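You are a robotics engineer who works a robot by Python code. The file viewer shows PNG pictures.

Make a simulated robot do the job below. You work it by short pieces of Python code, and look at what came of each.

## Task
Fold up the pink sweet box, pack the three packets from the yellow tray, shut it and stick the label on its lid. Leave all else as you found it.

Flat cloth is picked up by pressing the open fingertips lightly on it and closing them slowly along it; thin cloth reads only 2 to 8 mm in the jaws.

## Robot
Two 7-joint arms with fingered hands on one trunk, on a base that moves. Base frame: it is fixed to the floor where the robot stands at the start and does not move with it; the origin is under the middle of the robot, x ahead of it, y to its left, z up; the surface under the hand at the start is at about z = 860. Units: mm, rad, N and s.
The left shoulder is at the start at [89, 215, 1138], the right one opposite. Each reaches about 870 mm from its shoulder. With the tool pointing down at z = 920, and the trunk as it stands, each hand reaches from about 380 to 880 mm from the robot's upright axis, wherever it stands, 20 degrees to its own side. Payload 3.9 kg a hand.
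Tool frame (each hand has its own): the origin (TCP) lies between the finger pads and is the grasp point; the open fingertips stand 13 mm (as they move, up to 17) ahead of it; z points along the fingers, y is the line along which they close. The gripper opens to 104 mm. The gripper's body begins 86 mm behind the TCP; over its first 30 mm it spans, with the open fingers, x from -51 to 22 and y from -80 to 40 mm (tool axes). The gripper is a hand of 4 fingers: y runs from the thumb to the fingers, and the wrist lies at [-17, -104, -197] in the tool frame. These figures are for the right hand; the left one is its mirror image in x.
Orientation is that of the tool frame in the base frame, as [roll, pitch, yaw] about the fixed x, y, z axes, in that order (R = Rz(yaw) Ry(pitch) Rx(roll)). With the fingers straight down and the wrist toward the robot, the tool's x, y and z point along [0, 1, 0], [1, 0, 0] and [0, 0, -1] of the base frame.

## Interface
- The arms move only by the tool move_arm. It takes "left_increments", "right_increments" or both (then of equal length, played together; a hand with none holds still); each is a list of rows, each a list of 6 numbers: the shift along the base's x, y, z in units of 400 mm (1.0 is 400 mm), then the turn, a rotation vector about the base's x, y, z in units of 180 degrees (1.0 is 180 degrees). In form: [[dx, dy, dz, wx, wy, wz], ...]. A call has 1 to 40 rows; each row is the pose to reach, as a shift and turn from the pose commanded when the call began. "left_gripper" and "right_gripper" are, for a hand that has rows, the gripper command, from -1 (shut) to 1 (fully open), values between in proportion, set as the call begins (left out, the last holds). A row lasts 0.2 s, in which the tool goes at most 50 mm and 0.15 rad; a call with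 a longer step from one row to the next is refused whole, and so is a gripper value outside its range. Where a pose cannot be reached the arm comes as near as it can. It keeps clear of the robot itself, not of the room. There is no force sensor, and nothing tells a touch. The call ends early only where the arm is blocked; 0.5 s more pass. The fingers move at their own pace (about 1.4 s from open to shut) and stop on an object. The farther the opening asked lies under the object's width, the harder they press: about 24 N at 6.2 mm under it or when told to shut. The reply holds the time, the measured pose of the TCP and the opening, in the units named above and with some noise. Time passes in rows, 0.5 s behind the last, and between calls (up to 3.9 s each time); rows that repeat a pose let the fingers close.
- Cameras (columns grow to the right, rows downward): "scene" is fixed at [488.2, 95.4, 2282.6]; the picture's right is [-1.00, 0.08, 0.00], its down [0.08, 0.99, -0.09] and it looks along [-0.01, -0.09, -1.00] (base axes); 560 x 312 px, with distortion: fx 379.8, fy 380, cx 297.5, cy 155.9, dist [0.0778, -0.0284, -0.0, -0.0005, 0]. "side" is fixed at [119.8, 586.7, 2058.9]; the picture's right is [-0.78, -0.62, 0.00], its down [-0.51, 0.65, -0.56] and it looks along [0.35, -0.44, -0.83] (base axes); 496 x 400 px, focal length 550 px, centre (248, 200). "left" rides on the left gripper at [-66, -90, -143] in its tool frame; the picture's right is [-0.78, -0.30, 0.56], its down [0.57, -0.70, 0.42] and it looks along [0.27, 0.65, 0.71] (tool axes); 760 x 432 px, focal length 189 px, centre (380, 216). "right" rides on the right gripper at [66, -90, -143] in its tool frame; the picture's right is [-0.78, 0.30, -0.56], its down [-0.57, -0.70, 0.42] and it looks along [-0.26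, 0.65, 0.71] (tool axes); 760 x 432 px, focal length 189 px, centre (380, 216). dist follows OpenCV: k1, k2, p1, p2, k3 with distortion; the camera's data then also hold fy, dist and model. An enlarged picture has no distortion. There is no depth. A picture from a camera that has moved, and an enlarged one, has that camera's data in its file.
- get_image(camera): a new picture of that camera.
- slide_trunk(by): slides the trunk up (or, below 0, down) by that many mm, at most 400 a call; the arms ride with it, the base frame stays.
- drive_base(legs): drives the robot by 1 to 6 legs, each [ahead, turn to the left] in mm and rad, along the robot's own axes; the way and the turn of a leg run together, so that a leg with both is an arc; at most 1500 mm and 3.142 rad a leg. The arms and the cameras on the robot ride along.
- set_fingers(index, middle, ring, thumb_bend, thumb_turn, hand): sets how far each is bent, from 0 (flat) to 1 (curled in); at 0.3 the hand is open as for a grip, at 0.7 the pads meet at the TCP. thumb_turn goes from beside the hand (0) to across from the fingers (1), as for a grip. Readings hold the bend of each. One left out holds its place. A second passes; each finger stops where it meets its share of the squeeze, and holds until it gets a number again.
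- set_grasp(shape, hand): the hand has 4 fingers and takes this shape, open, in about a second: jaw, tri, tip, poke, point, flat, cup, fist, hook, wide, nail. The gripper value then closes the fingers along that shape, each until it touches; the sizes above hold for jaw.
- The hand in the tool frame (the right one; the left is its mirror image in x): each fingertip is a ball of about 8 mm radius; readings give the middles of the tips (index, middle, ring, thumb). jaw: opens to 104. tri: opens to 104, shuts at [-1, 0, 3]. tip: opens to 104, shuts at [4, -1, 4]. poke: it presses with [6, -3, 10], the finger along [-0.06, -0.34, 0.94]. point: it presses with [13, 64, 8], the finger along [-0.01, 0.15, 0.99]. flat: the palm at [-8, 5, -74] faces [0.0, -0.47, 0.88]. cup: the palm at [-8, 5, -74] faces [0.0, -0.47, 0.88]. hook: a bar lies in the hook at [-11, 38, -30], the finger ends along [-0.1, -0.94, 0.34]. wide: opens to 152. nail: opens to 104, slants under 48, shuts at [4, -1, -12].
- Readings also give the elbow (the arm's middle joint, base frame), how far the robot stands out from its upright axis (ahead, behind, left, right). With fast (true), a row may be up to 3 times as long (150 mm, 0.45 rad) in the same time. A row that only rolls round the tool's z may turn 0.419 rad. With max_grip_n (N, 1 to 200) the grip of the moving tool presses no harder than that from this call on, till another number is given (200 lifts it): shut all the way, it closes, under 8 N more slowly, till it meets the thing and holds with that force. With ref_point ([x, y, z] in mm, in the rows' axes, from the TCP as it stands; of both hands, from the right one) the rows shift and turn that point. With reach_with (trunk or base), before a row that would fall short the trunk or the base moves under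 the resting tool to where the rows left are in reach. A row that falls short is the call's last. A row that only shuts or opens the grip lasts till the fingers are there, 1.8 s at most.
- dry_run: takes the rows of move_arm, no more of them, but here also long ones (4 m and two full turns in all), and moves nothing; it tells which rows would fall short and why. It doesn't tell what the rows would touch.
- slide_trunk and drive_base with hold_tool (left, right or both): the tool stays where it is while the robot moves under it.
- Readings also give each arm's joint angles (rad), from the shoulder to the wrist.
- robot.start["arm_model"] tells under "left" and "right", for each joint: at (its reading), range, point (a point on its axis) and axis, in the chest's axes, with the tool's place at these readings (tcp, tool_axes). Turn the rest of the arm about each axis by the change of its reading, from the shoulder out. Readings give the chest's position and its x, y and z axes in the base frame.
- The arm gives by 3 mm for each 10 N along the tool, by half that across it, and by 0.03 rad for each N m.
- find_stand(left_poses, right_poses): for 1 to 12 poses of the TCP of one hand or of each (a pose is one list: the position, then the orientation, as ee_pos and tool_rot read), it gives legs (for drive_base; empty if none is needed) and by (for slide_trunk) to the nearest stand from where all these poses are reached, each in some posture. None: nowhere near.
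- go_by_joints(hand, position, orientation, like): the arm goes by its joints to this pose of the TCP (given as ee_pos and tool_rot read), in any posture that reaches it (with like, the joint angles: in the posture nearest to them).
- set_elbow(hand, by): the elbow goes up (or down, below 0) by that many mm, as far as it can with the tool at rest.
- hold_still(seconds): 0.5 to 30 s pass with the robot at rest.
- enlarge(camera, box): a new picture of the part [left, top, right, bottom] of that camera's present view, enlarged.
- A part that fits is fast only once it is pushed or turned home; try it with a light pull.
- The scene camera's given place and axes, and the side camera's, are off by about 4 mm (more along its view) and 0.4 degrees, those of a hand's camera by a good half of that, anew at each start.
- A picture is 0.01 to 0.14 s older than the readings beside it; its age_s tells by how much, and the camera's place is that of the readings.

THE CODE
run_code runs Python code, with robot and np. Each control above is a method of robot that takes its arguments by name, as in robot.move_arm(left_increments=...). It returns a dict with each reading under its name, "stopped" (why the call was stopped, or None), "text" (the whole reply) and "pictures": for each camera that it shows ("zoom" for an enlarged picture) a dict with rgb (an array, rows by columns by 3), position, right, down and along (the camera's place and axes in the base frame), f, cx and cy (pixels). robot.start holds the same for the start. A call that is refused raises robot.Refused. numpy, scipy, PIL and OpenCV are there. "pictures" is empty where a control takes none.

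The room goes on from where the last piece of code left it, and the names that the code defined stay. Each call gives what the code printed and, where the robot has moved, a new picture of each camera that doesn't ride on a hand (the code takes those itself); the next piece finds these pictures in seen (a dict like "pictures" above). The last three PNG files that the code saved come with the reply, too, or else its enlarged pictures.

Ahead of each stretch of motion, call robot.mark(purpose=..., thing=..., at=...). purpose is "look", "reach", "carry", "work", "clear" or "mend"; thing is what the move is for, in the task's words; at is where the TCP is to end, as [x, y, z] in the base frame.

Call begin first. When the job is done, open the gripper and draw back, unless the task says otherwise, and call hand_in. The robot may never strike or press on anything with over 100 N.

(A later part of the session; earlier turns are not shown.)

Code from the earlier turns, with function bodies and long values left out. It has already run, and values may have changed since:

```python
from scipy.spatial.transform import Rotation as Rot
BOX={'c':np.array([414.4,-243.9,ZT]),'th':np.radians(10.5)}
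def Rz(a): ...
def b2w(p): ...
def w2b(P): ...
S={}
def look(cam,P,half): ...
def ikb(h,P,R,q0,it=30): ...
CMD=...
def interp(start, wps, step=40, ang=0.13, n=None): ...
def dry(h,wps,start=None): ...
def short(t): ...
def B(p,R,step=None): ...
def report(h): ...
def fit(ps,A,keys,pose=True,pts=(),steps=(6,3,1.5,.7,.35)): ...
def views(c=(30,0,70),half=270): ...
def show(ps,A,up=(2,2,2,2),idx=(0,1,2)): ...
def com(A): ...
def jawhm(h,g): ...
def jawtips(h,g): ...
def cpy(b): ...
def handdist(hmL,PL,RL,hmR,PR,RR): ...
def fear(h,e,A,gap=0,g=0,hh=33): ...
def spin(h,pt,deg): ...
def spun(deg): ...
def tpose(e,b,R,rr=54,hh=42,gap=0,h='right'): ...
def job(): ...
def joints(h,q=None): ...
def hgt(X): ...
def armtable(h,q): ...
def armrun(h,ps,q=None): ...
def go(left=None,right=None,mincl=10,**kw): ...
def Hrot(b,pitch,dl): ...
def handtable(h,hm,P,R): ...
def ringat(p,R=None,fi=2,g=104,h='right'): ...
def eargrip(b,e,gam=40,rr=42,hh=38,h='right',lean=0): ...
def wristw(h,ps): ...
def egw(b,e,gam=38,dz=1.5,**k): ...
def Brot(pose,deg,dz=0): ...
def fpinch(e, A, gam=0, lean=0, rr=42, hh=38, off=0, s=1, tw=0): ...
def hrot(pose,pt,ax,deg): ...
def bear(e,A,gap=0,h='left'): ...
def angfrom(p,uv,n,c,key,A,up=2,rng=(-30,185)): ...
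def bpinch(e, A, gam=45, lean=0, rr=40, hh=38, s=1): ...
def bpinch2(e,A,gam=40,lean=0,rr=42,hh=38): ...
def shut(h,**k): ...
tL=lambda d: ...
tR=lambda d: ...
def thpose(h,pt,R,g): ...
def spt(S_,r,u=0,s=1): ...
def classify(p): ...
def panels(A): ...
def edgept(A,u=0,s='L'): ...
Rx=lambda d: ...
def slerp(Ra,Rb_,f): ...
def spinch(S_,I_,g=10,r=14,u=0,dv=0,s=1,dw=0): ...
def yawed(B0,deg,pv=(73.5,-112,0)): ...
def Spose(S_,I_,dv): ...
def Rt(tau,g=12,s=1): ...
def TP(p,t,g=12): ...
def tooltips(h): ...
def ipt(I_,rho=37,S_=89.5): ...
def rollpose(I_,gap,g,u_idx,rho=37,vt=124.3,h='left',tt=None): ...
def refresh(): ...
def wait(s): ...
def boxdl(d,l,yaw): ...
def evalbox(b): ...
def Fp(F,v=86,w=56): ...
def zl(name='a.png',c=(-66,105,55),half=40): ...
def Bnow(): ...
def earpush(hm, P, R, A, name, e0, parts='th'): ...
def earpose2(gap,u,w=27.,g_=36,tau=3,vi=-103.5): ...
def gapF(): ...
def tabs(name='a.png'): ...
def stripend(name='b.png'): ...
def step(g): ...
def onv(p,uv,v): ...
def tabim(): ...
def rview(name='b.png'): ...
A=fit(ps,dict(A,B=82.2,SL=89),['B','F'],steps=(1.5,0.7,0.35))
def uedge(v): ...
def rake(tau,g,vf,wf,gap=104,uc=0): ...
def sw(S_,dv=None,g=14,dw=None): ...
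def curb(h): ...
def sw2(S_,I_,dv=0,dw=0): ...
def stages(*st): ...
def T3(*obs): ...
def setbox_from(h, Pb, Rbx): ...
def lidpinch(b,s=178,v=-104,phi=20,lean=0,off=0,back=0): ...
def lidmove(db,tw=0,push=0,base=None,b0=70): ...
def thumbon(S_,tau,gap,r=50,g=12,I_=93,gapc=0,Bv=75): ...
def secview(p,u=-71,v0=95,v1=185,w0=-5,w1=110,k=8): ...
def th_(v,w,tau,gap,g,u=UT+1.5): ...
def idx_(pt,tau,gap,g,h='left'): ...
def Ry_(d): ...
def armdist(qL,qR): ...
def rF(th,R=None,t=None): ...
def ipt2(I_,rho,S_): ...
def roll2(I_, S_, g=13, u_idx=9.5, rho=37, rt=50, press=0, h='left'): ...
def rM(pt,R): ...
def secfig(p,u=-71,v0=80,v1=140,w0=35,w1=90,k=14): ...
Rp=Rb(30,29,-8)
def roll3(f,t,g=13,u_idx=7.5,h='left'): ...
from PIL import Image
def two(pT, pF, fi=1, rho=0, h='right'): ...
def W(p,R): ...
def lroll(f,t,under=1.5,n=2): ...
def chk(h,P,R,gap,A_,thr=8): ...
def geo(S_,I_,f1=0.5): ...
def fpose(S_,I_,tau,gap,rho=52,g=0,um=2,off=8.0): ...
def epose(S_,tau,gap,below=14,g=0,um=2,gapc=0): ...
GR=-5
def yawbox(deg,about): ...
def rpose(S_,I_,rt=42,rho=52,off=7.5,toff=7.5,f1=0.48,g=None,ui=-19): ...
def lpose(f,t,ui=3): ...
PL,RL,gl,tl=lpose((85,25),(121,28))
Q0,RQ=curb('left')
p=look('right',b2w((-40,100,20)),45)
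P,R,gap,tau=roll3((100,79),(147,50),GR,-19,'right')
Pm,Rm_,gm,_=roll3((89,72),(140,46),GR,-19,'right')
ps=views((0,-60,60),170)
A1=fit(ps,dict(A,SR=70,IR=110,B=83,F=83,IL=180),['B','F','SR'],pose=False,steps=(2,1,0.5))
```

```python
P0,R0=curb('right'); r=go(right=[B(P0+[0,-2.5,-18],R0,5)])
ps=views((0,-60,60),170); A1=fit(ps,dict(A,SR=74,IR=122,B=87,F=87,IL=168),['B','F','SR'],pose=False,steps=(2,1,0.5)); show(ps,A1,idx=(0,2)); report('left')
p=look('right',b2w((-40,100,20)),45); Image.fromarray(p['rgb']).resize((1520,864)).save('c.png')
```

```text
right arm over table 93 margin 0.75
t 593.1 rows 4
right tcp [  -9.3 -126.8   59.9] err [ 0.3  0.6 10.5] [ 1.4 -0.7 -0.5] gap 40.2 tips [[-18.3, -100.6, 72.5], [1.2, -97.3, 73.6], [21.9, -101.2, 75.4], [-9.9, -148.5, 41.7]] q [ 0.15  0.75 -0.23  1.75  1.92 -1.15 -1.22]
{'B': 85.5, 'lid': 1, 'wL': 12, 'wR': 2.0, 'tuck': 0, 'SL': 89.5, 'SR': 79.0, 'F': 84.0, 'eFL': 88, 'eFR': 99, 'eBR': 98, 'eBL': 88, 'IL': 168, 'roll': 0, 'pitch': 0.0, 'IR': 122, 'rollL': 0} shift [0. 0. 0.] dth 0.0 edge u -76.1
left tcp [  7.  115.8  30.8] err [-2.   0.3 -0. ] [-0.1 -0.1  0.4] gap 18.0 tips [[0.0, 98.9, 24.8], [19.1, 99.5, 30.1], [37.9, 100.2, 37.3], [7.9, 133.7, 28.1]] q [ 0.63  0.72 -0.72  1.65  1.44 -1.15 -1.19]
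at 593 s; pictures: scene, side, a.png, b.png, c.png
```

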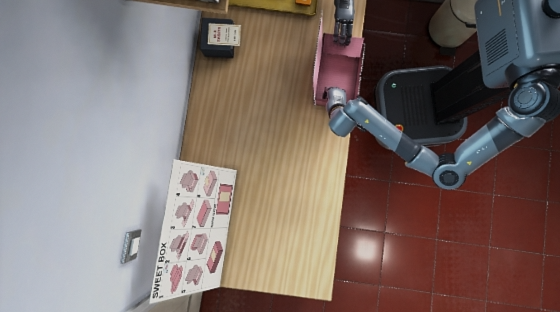

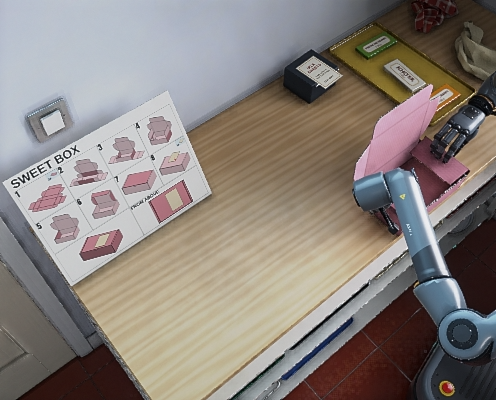

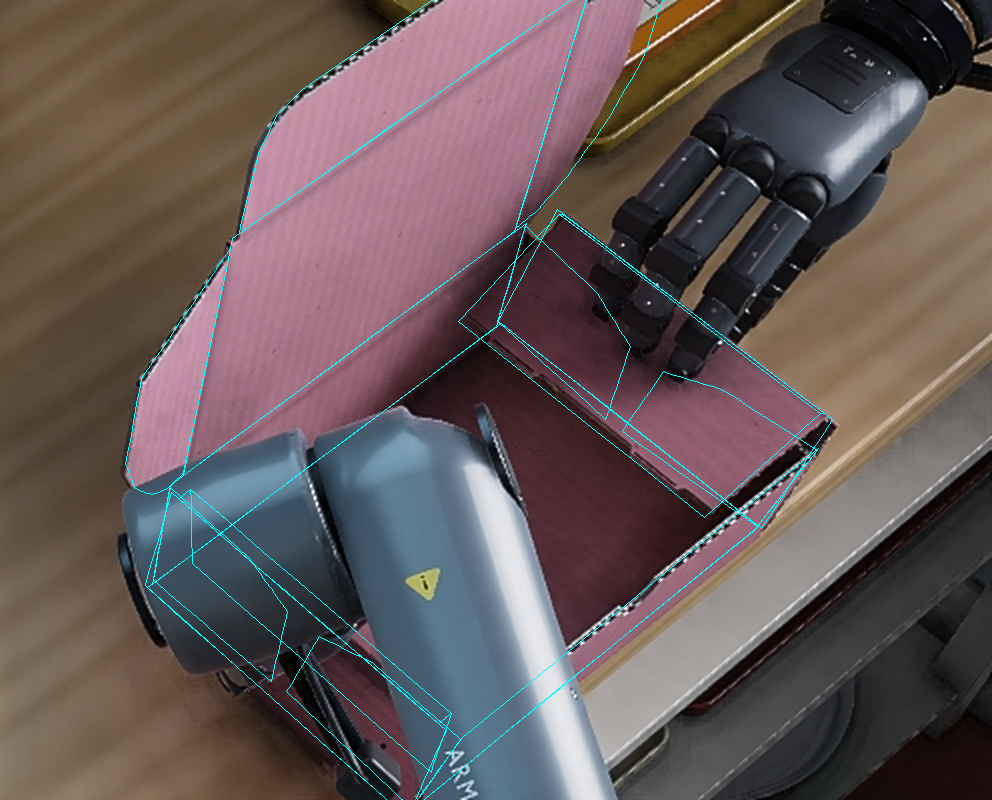

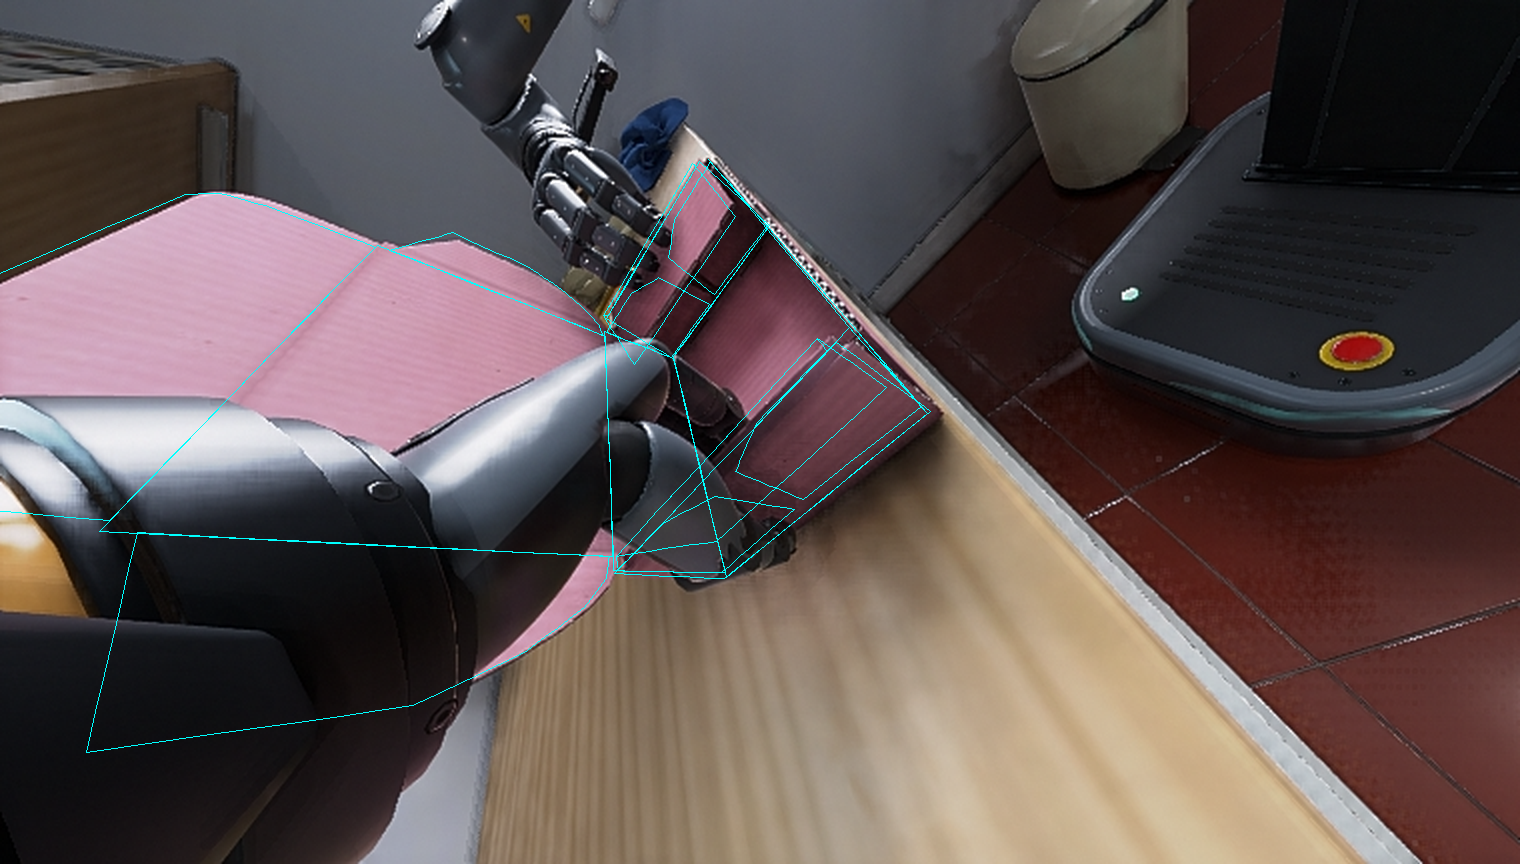

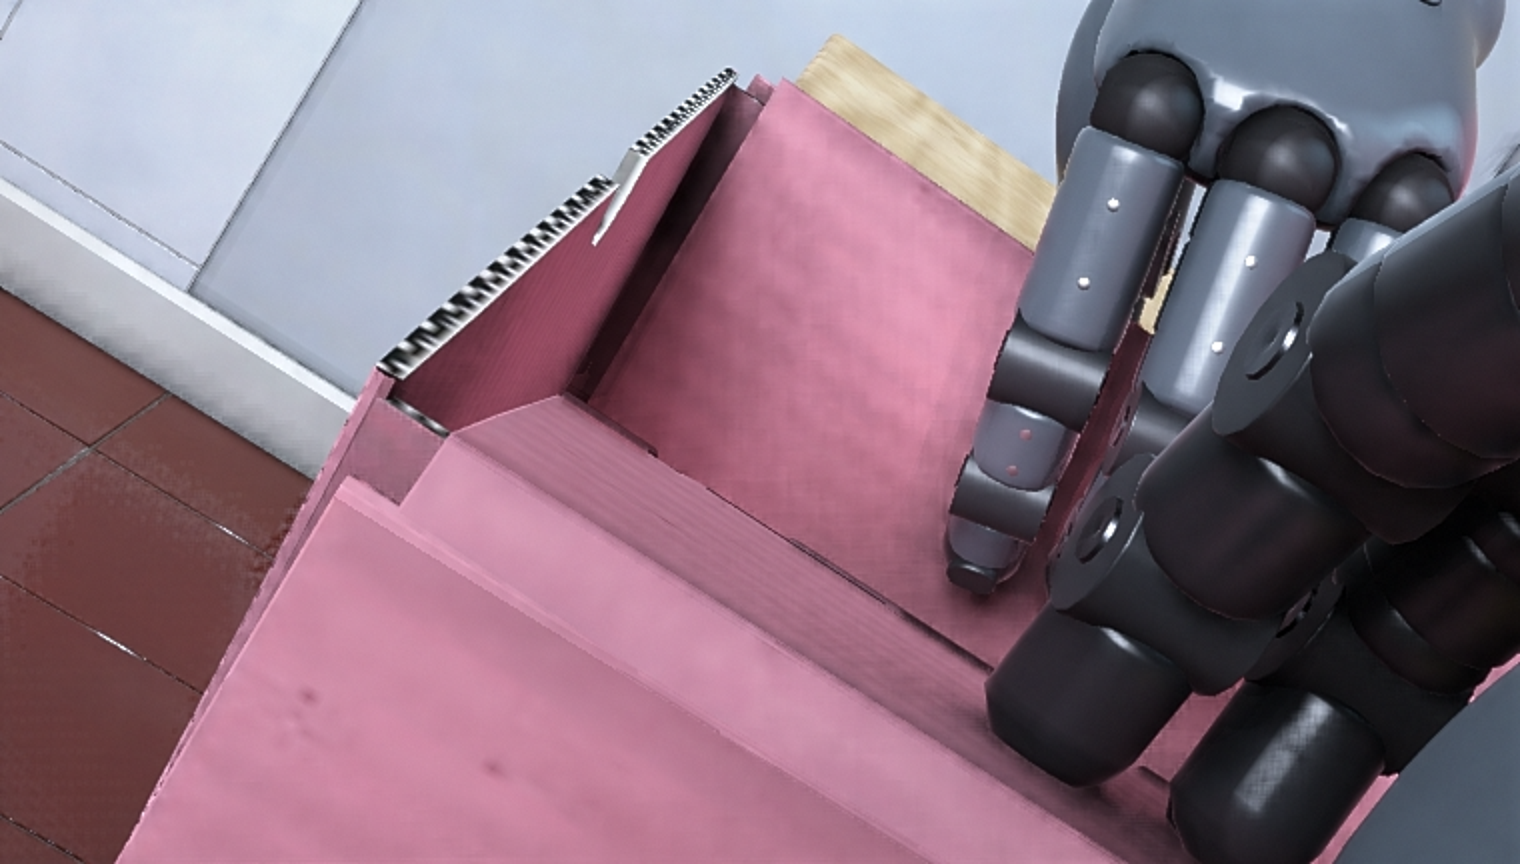

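```python
robot.mark(purpose='work',thing='left inner wall of the box',at=b2w((8,116,29)).tolist())
Q0,RQ=curb('left'); PL=np.array([9,116,29.]); RL=Rt(-2,13,1); print(Q0,np.degrees(Rot.from_matrix(RL@RQ.T).as_rotvec()))
r=go(left=[B(PL,RL)],lg=0,hold=4,max_grip_n=14); report('right')
ps=views((0,-60,60),170); A1=fit(ps,dict(A,SR=76,IR=118,B=85.5,F=84,IL=180),['B','F'],pose=False,steps=(1,0.5)); show(ps,A1,idx=(0,2))
p=look('right',b2w((-40,100,20)),45); Image.fromarray(p['rgb']).resize((1520,864)).save('c.png')
```

```text
[  8.99 115.53  30.85] [ 2.27  0.   -0.07]
left arm over table 141 margin 0.85
t 594.6 rows 5
left tcp [  6.9 119.1  28.1] err [-2.1  3.1 -0.9] [-0.2 -0.   0. ] gap 10.4 tips [[0.0, 106.2, 22.5], [18.6, 105.2, 26.9], [37.1, 104.4, 35.5], [7.6, 126.3, 26.2]] q [ 0.64  0.72 -0.74  1.66  1.4  -1.16 -1.16]
right tcp [  -9.6 -123.9   61.3] err [ 0.1  3.4 11.9] [ 1.5 -0.9 -0.3] gap 38.9 tips [[-19.5, -100.8, 72.7], [0.9, -97.3, 73.7], [21.2, -99.7, 73.1], [-10.0, -145.6, 43.1]] q [ 0.15  0.75 -0.23  1.75  1.92 -1.15 -1.22]
{'B': 85.5, 'lid': 1, 'wL': 12, 'wR': 2.0, 'tuck': 0, 'SL': 89.5, 'SR': 76, 'F': 84.0, 'eFL': 88, 'eFR': 99, 'eBR': 98, 'eBL': 88, 'IL': 180, 'roll': 0, 'pitch': 0.0, 'IR': 118, 'rollL': 0} shift [0. 0. 0.] dth 0.0 edge u -76.1
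at 595 s; pictures: scene, side, a.png, b.png, c.png
```

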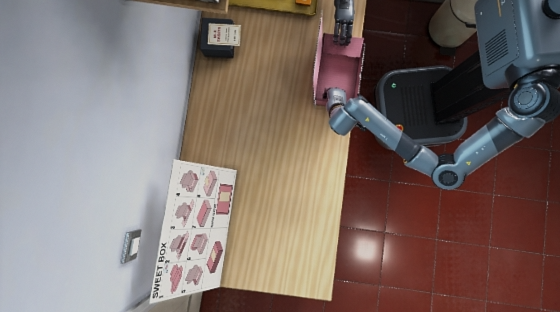

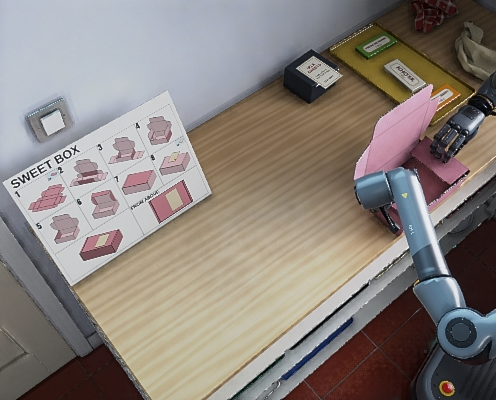

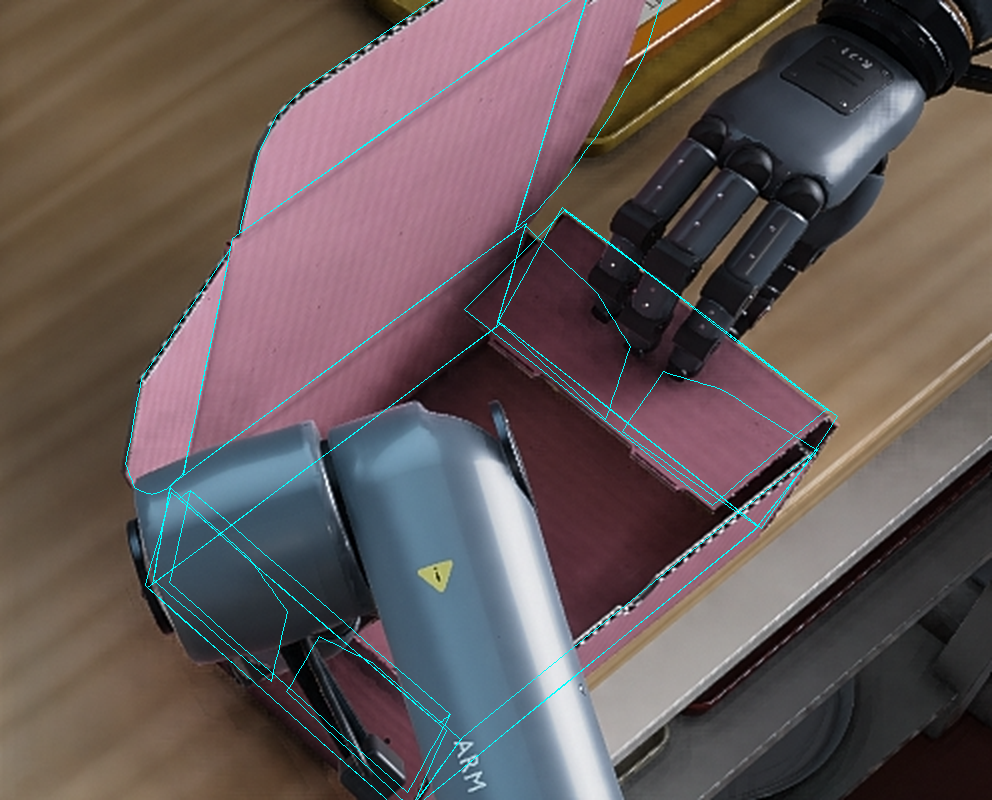

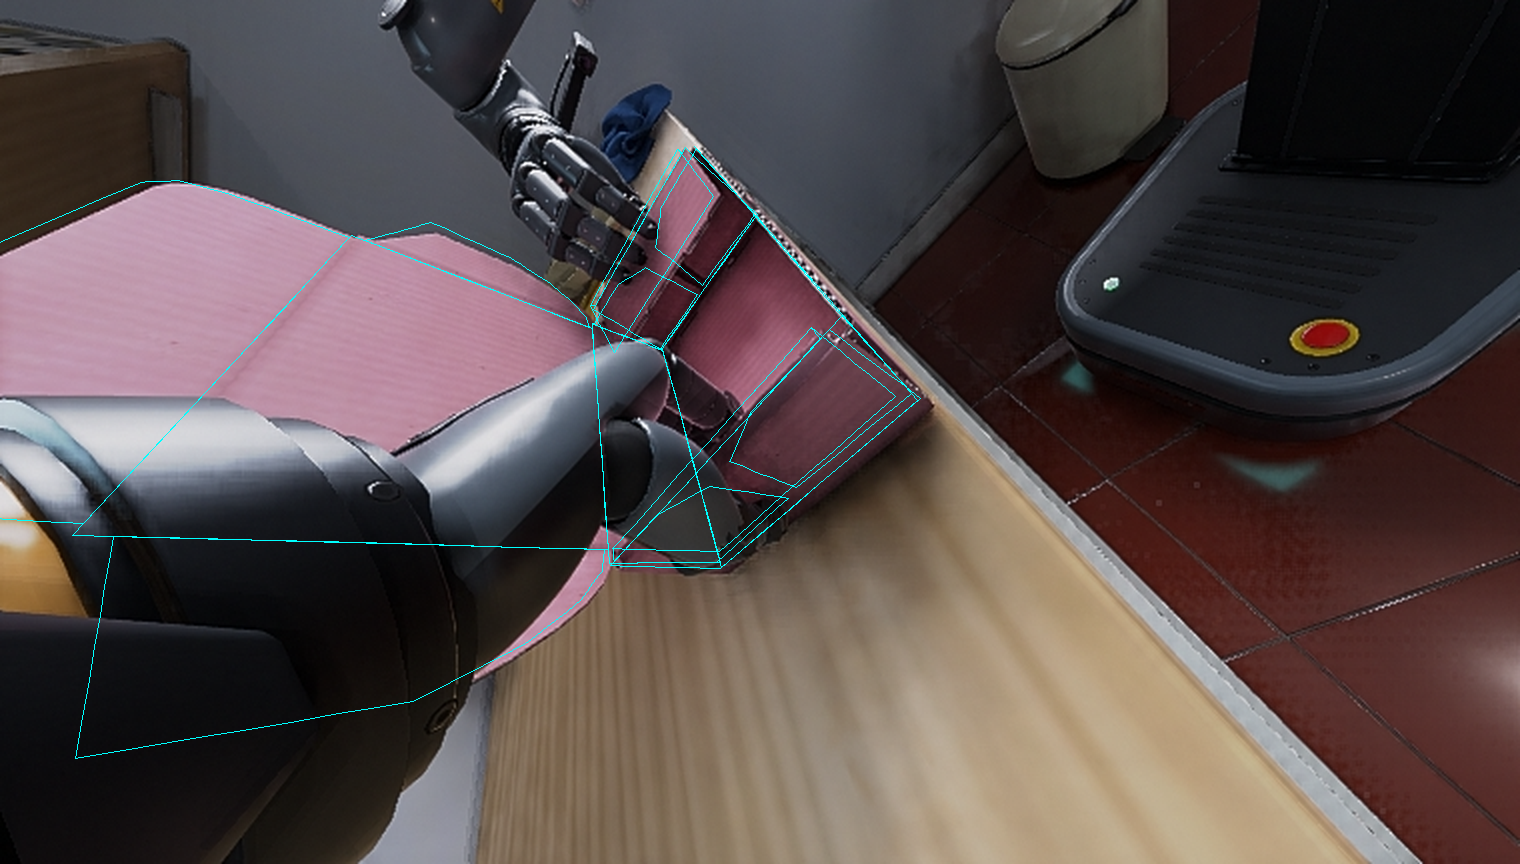

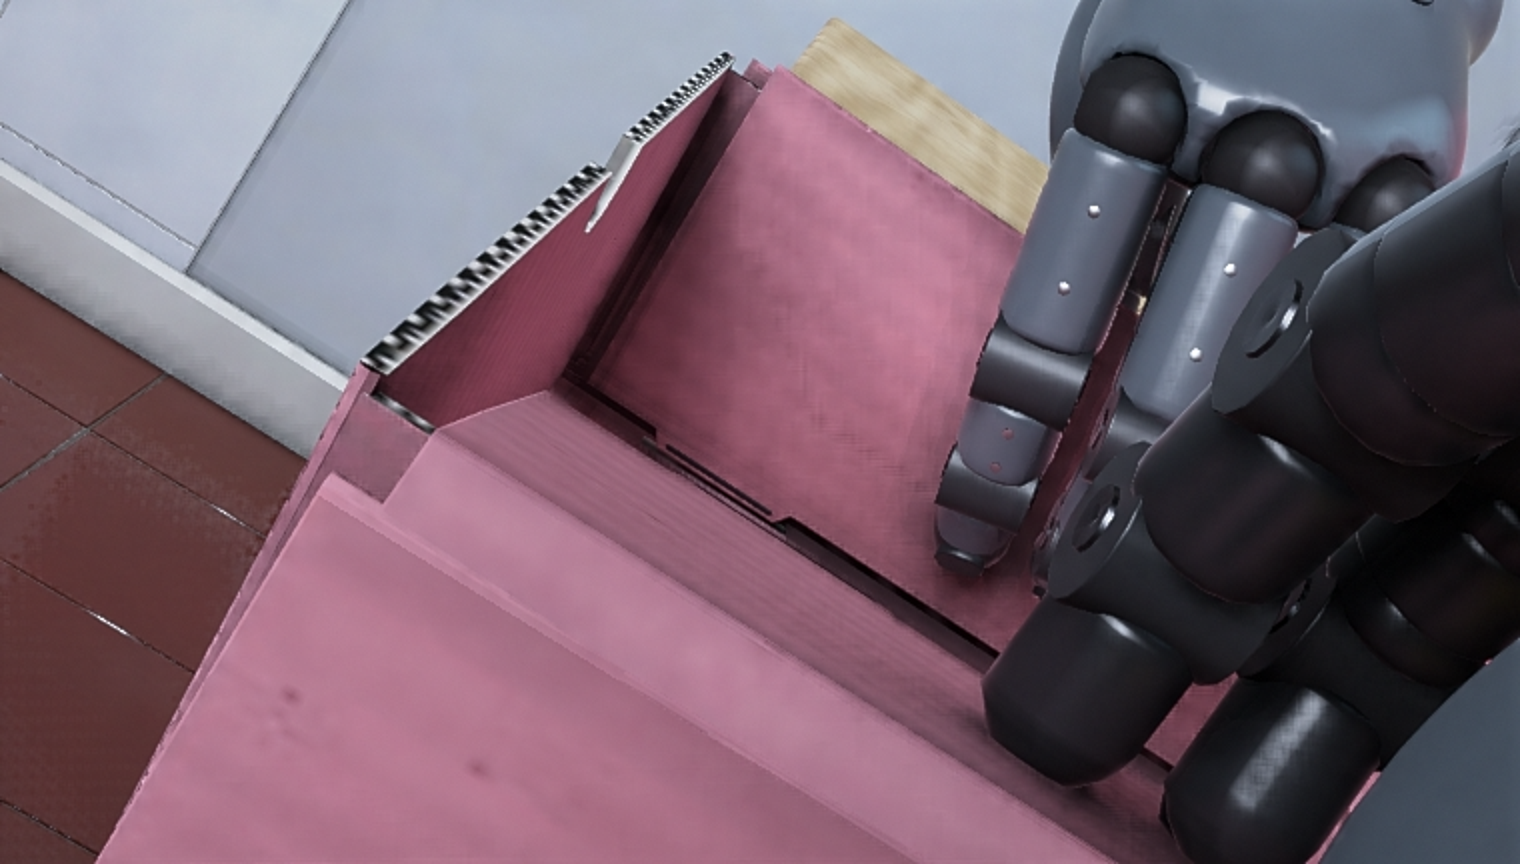

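```python
for rho in (-15,-5,5):
  for um in (-50,-45):
    P,R,gap=two((-82,101,54),(um,114,81),1,rho)
    print(rho,um,gap,R[:,2].round(2),R[:,1].round(2),(P+jawtips('right',gap)@R.T).round(0).tolist(),handdist(jawhm('left',4),*curb('left'),jawhm('right',gap),P,R))
    q=ikb('right',P,R,np.array([0.58,0.2,-1.39,1.68,-0.58,-1.43,1.4])); print('  ',q[0].round(2),q[1:3],armdist(np.array(S['left_joint angles']),q[0]))
print(Rp.round(2))
```

```text
-15 -50 25.75 [ 0.67 -0.01 -0.74] [0.63 0.52 0.57] [[-57.0, 130.0, 74.0], [-50.0, 114.0, 81.0], [-45.0, 97.0, 91.0], [-82.0, 101.0, 54.0]] (4, 'palm', 'ring2')
   [ 0.52  0.28 -1.39  1.67 -0.8  -1.35  1.25] (np.float64(4.19120319983427e-13), np.float64(0.6586912943089307)) 155
-15 -45 29.75 [ 0.63 -0.05 -0.78] [0.69 0.49 0.53] [[-52.0, 131.0, 74.0], [-45.0, 114.0, 81.0], [-40.0, 96.0, 91.0], [-82.0, 101.0, 54.0]] (-1, 'palm', 'ring2')
   [ 0.5   0.22 -1.35  1.65 -0.75 -1.4   1.21] (np.float64(4.0530987952895097e-13), np.float64(0.6081971171821929)) 138
-5 -50 25.75 [ 0.63  0.16 -0.76] [0.61 0.52 0.61] [[-59.0, 130.0, 77.0], [-50.0, 114.0, 81.0], [-42.0, 96.0, 88.0], [-82.0, 101.0, 54.0]] (2, 'palm', 'ring2')
   [ 0.53  0.4  -1.4   1.75 -0.78 -1.2   1.39] (np.float64(5.002884233249541e-13), np.float64(0.7613010591812337)) 174
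-5 -45 29.75 [ 0.59  0.11 -0.8 ] [0.67 0.48 0.56] [[-54.0, 131.0, 77.0], [-45.0, 114.0, 81.0], [-38.0, 96.0, 88.0], [-82.0, 101.0, 54.0]] (-3, 'palm', 'ring2')
   [ 0.52  0.35 -1.37  1.75 -0.71 -1.26  1.35] (np.float64(4.113840570539581e-13), np.float64(0.7490471962874321)) 159
5 -50 25.75 [ 0.56  0.32 -0.76] [0.58 0.5  0.64] [[-61.0, 129.0, 79.0], [-50.0, 114.0, 81.0], [-40.0, 96.0, 86.0], [-82.0, 101.0, 54.0]] (0, 'palm', 'ring2')
   [ 0.52  0.51 -1.38  1.8  -0.82 -1.01  1.55] (np.float64(3.218766535402993e-13), np.float64(0.7175775412437579)) 192
5 -45 29.75 [ 0.53  0.28 -0.8 ] [0.65 0.47 0.6 ] [[-55.0, 130.0, 80.0], [-45.0, 114.0, 81.0], [-36.0, 96.0, 85.0], [-82.0, 101.0, 54.0]] (-5, 'palm', 'ring2')
   [ 0.51  0.46 -1.36  1.8  -0.73 -1.08  1.5 ] (np.float64(1.456409646520018e-13), np.float64(0.7093234104308881)) 178
[[-0.5   0.72  0.48]
 [ 0.86  0.5   0.14]
 [-0.14  0.48 -0.87]]
at 595 s; pictures: none, as the robot has not moved
```

```python
for rho in (-15,-5):
  for um,wt,vt in ((-57,56,98),(-60,56,95),(-57,58,92)):
    P,R,gap=two((-82,vt,wt),(um,114,81),1,rho)
    print(rho,um,gap,R[:,2].round(2),R[:,1].round(2),(P+jawtips('right',gap)@R.T).round(0).tolist(),handdist(jawhm('left',4),*curb('left'),jawhm('right',gap),P,R))
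    q=ikb('right',P,R,np.array([0.58,0.2,-1.39,1.68,-0.58,-1.43,1.4])); print('  ',q[0].round(2),round(q[2],2),armdist(np.array(S['left_joint angles']),q[0]),chk('right',P-[0,5.5,0],R,gap,dict(A,F=90,IL=180),2))
```

```text
-15 -57 20.5 [ 0.69  0.13 -0.71] [0.49 0.64 0.59] [[-67.0, 128.0, 74.0], [-57.0, 114.0, 81.0], [-49.0, 98.0, 91.0], [-82.0, 98.0, 56.0]] (10, 'palm', 'ring2')
   [ 0.58  0.44 -1.46  1.77 -0.8  -1.17  1.29] 0.75 184 {'th3-F': -0.6, 'index3-SL': -0.2, 'index3-stL': -0.2}
-15 -60 20.0 [ 0.67  0.23 -0.71] [0.38 0.71 0.6 ] [[-72.0, 127.0, 74.0], [-60.0, 114.0, 81.0], [-50.0, 100.0, 91.0], [-82.0, 95.0, 56.0]] (11, 'palm', 'ring2')
   [ 0.61  0.55 -1.47  1.81 -0.83 -1.01  1.33] 0.7 200 {'th3-F': -0.6, 'index3-SL': -1.6, 'index3-stL': -1.5}
-15 -57 22.25 [ 0.61  0.19 -0.77] [0.43 0.74 0.52] [[-70.0, 126.0, 74.0], [-57.0, 114.0, 81.0], [-46.0, 100.0, 91.0], [-82.0, 92.0, 58.0]] (6, 'palm', 'ring2')
   [ 0.62  0.55 -1.44  1.87 -0.65 -1.02  1.21] 0.64 185 {'th3-F': -0.6, 'index3-SL': -1.7, 'index3-stL': -1.7}
-5 -57 20.5 [ 0.61  0.29 -0.74] [0.46 0.63 0.63] [[-69.0, 128.0, 76.0], [-57.0, 114.0, 81.0], [-46.0, 98.0, 89.0], [-82.0, 98.0, 56.0]] (7, 'palm', 'ring2')
   [ 0.57  0.55 -1.43  1.81 -0.83 -0.98  1.44] 0.7 199 {'th3-F': -0.6, 'index3-SL': 0.7, 'index3-stL': 0.7}
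-5 -60 20.0 [ 0.57  0.38 -0.73] [0.36 0.69 0.63] [[-74.0, 126.0, 76.0], [-60.0, 114.0, 81.0], [-47.0, 100.0, 89.0], [-82.0, 95.0, 56.0]] (8, 'palm', 'ring2')
   [ 0.59  0.64 -1.42  1.83 -0.88 -0.79  1.5 ] 0.68 210 {'th3-F': -0.6, 'index3-SL': -0.6, 'index3-stL': -0.1}
-5 -57 22.25 [ 0.5   0.33 -0.8 ] [0.41 0.72 0.56] [[-71.0, 126.0, 77.0], [-57.0, 114.0, 81.0], [-43.0, 101.0, 89.0], [-82.0, 92.0, 58.0]] (3, 'palm', 'ring2')
   [ 0.6   0.64 -1.4   1.89 -0.66 -0.8   1.34] 0.62 195 {'th3-F': -0.6, 'index3-SL': -0.3, 'index3-stL': -0.3}
at 595 s; pictures: none, as the robot has not moved
```

```python
PP,RP,GPp=two((-82,105,56),(-56.5,114.5,81),1,-11); print(GPp,RP.round(2),(PP+jawtips('right',GPp)@RP.T).round(0).tolist(),handdist(jawhm('left',4),*curb('left'),jawhm('right',GPp),PP,RP),chk('right',PP-[0,5.5,0],RP,GPp,dict(A,F=90,IL=180),4))
P0,R0=curb('right')
wps=[B(P0+[0,0,16],R0,10),B(P0+[0,-14,50],R0,20),B(P0+[-5,-18,110],slerp(R0,RP,0.1)),B((-70,-70,175),slerp(R0,RP,0.55)),B(PP+[-30,-60,50],slerp(R0,RP,0.95)),B(PP+[-20,-2,9],RP)]
ps_=interp(CMD['right'],wps,40,0.2); o,q=armrun('right',ps_); print([(x[0],float(x[1])) for x in o],q.round(2))
for P,R in ps_[3:]:
    c_=chk('right',w2b(P),Rz(-BOX['th'])@R,30,dict(A,SR=45,IR=65,F=84,B=85.5,IL=180),8)
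    if c_: print(w2b(P).round(),c_)
print(short(dry('right',wps)))
```

```text
18.5 [[-0.41  0.57  0.71]
 [ 0.85  0.53  0.06]
 [-0.34  0.63 -0.7 ]] [[-64.0, 130.0, 75.0], [-57.0, 114.0, 81.0], [-51.0, 97.0, 91.0], [-82.0, 105.0, 56.0]] (12, 'palm', 'ring2') {'th3-F': -0.6, 'index3-SL': 2.1, 'index3-stL': 2.1, 'middle3-stL': 2.5, 'middle3-IL': 2.5}
[(101, 0.77), (109, 0.75), (126, 0.71), (143, 0.68), (176, 0.56), (209, 0.45), (219, 0.22), (661, 0.05), (678, 0.01), (633, 0.07), (601, 0.19), (585, 0.35), (575, 0.48), (562, 0.44), (552, 0.4)] [-0.12  0.   -0.99  1.66 -1.39 -0.8   1.01]
[ -10. -141.   99.] {'th3-IR': -4.8}
[ -12. -143.  129.] {'th3-IR': 7.4}
every row is in reach
at 595 s; pictures: scene, side
```

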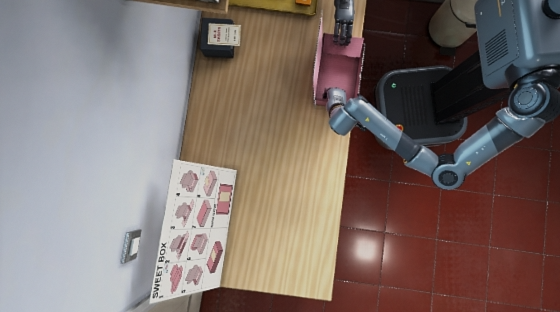

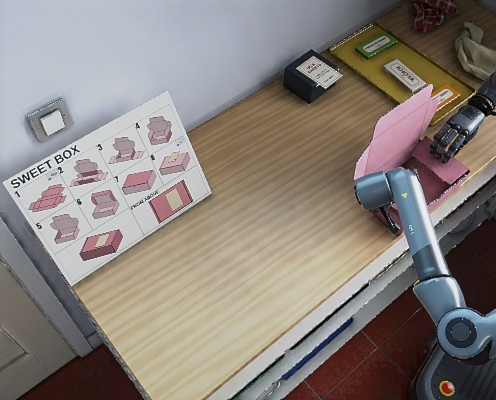

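```python
wps=[B(P0+[0,0,16],R0,10),B(P0+[0,-16,50],R0,20),B(P0+[0,-20,105],R0),B((-8,-70,165),slerp(R0,RP,0.15)),B((-50,10,140),slerp(R0,RP,0.55)),B(PP+[-28,-35,35],slerp(R0,RP,0.92)),B(PP+[-20,-2,9],RP)]
ps_=interp(CMD['right'],wps,40,0.14); o,q=armrun('right',ps_); print([(x[0],float(x[1])) for x in o],q.round(2))
hL=jawhm('left',4); hR=jawhm('right',25)
print([handdist(hL,*curb('left'),hR,w2b(P),Rz(-BOX['th'])@R)[0] for P,R in ps_])
for P,R in ps_[5:]:
    c_=chk('right',w2b(P),Rz(-BOX['th'])@R,25,dict(A,SR=45,IR=65,F=84,B=85.5,IL=180),8)
    if c_: print(w2b(P).round(),c_)
if min(x[1] for x in o)>0.08:
    robot.mark(purpose='reach',thing='front wall and left strip of the box',at=wps[-1][0].tolist())
    r=go(right=wps[:3],ang=0.14); r=go(right=wps[3:],rg=GPp,ang=0.14); report('left')
    ps=views((0,0,60),190); A.update(SR=45,IR=65,F=84,B=85.5,IL=180); A1=fit(ps,dict(A),['B','F','SR','IR'],pose=False,steps=(3,1,0.5)); show(ps,A1,idx=(0,3))
    p=look('right',b2w((-71,119,65)),30); secfig(p,v0=86,v1=146).save('c.png')
```

```text
[(101, 0.77), (109, 0.75), (126, 0.72), (143, 0.68), (171, 0.63), (200, 0.59), (209, 0.49), (218, 0.4), (216, 0.29), (214, 0.22), (612, 0.2), (591, 0.22), (583, 0.28), (586, 0.37), (590, 0.34), (583, 0.28), (567, 0.32), (555, 0.34)] [-0.2  -0.06 -0.93  1.65 -1.47 -0.72  1.  ]
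[169, 168, 175, 183, 187, 194, 159, 124, 104, 85, 67, 50, 40, 35, 35, 40, 32, 29]
right arm over table 101 margin 0.59
t 596.3 rows 6
right tcp [  -9.6 -145.6  152.8] err [ 0.1  1.7 -1.6] [-0.3  0.1 -0.4] gap 37.7 tips [[-18.8, -121.6, 165.0], [1.2, -120.6, 162.9], [22.1, -121.4, 165.4], [-10.3, -167.9, 135.3]] q [ 0.16  0.88 -0.1   1.93  1.97 -1.19 -0.98]
right arm over table 209 margin 0.2
t 600.5 rows 12
right tcp [-95.  112.8  77.2] err [-1.3  0.4 -1.3] [ 0.2  0.2 -0.4] gap 17.9 tips [[-85.6, 128.4, 81.9], [-77.9, 112.3, 89.1], [-72.7, 96.2, 98.5], [-103.3, 104.0, 63.3]] q [-0.1   0.01 -1.    1.65 -1.39 -0.83  1.03]
left tcp [  8.1 117.2  28. ] err [-0.9  1.2 -1. ] [-0.1  0.  -0. ] gap 11.4 tips [[1.2, 104.3, 22.4], [19.0, 103.2, 28.5], [38.1, 104.0, 34.3], [8.4, 125.0, 26.0]] q [ 0.64  0.72 -0.74  1.66  1.4  -1.16 -1.16]
{'B': 82.5, 'lid': 1, 'wL': 12, 'wR': 2.0, 'tuck': 0, 'SL': 89.5, 'SR': 63.5, 'F': 87.0, 'eFL': 88, 'eFR': 99, 'eBR': 98, 'eBL': 88, 'IL': 180, 'roll': 0, 'pitch': 0.0, 'IR': 65.0, 'rollL': 0} shift [0. 0. 0.] dth 0.0 edge u -76.1
at 600 s; pictures: scene, side, a.png, b.png, c.png
```

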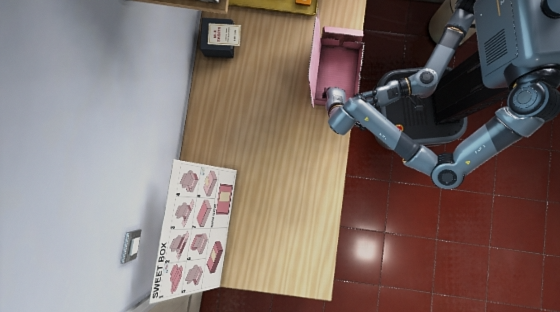

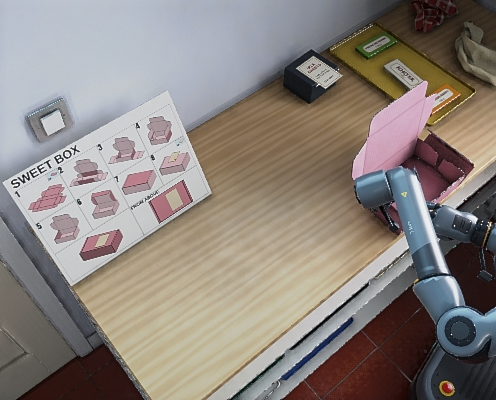

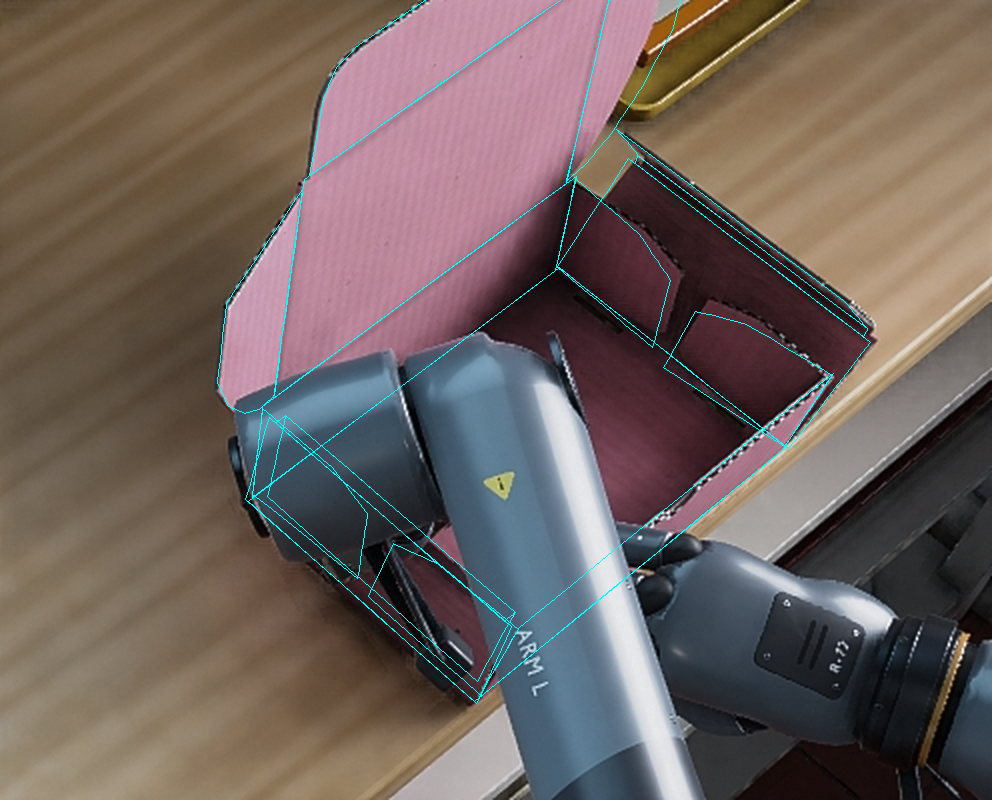

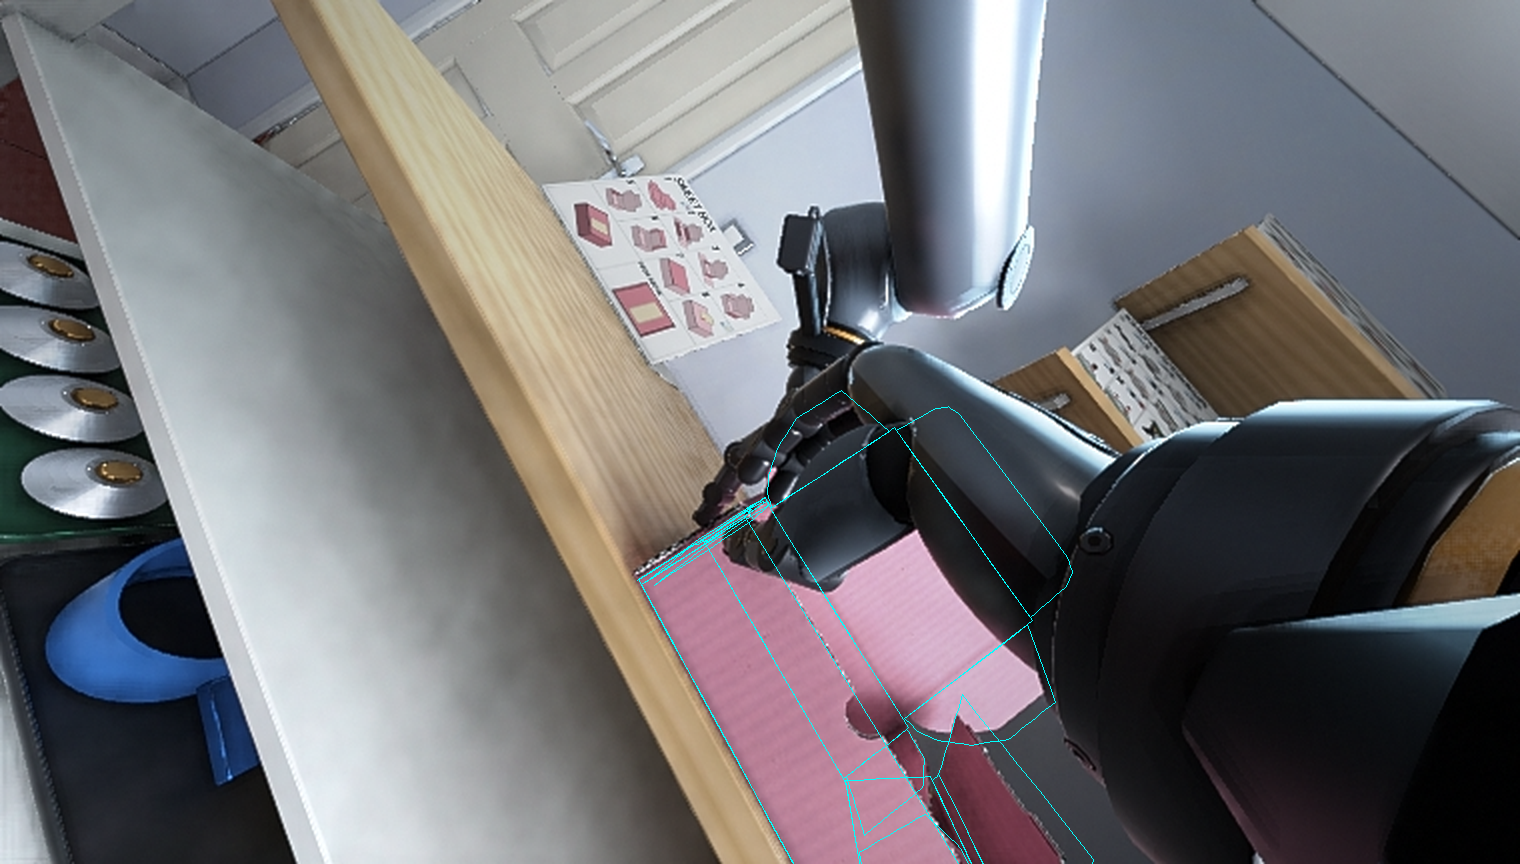

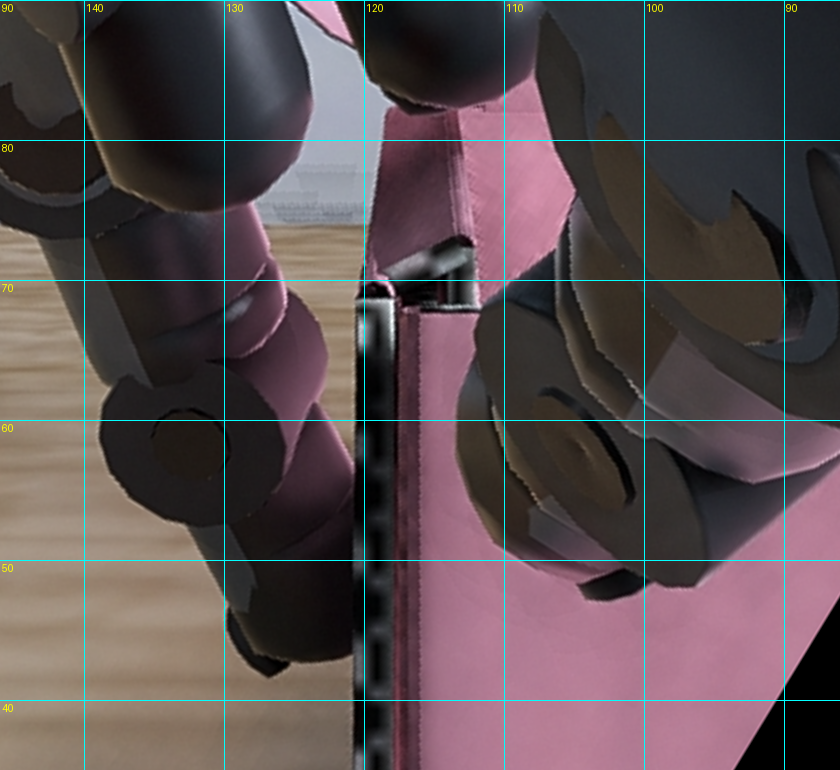

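```python
B0=cpy(BOX); A2=fit(ps,dict(A1,B=84,F=85,eFR=90,eBR=90),['B','F','SR','IR'],pose=True,steps=(1.5,0.7,0.35)); show(ps,A2,idx=(0,1,2))
```

```text
{'B': 83.7, 'lid': 1, 'wL': 12, 'wR': 2.0, 'tuck': 0, 'SL': 89.5, 'SR': 63.1, 'F': 82.6, 'eFL': 88, 'eFR': 90, 'eBR': 90, 'eBL': 88, 'IL': 180, 'roll': 0, 'pitch': 0.0, 'IR': 66.0, 'rollL': 0} shift [ 4.5 -0.8  0. ] dth 0.22 edge u -80.7
at 600 s; pictures: a.png, b.png, c.png
```

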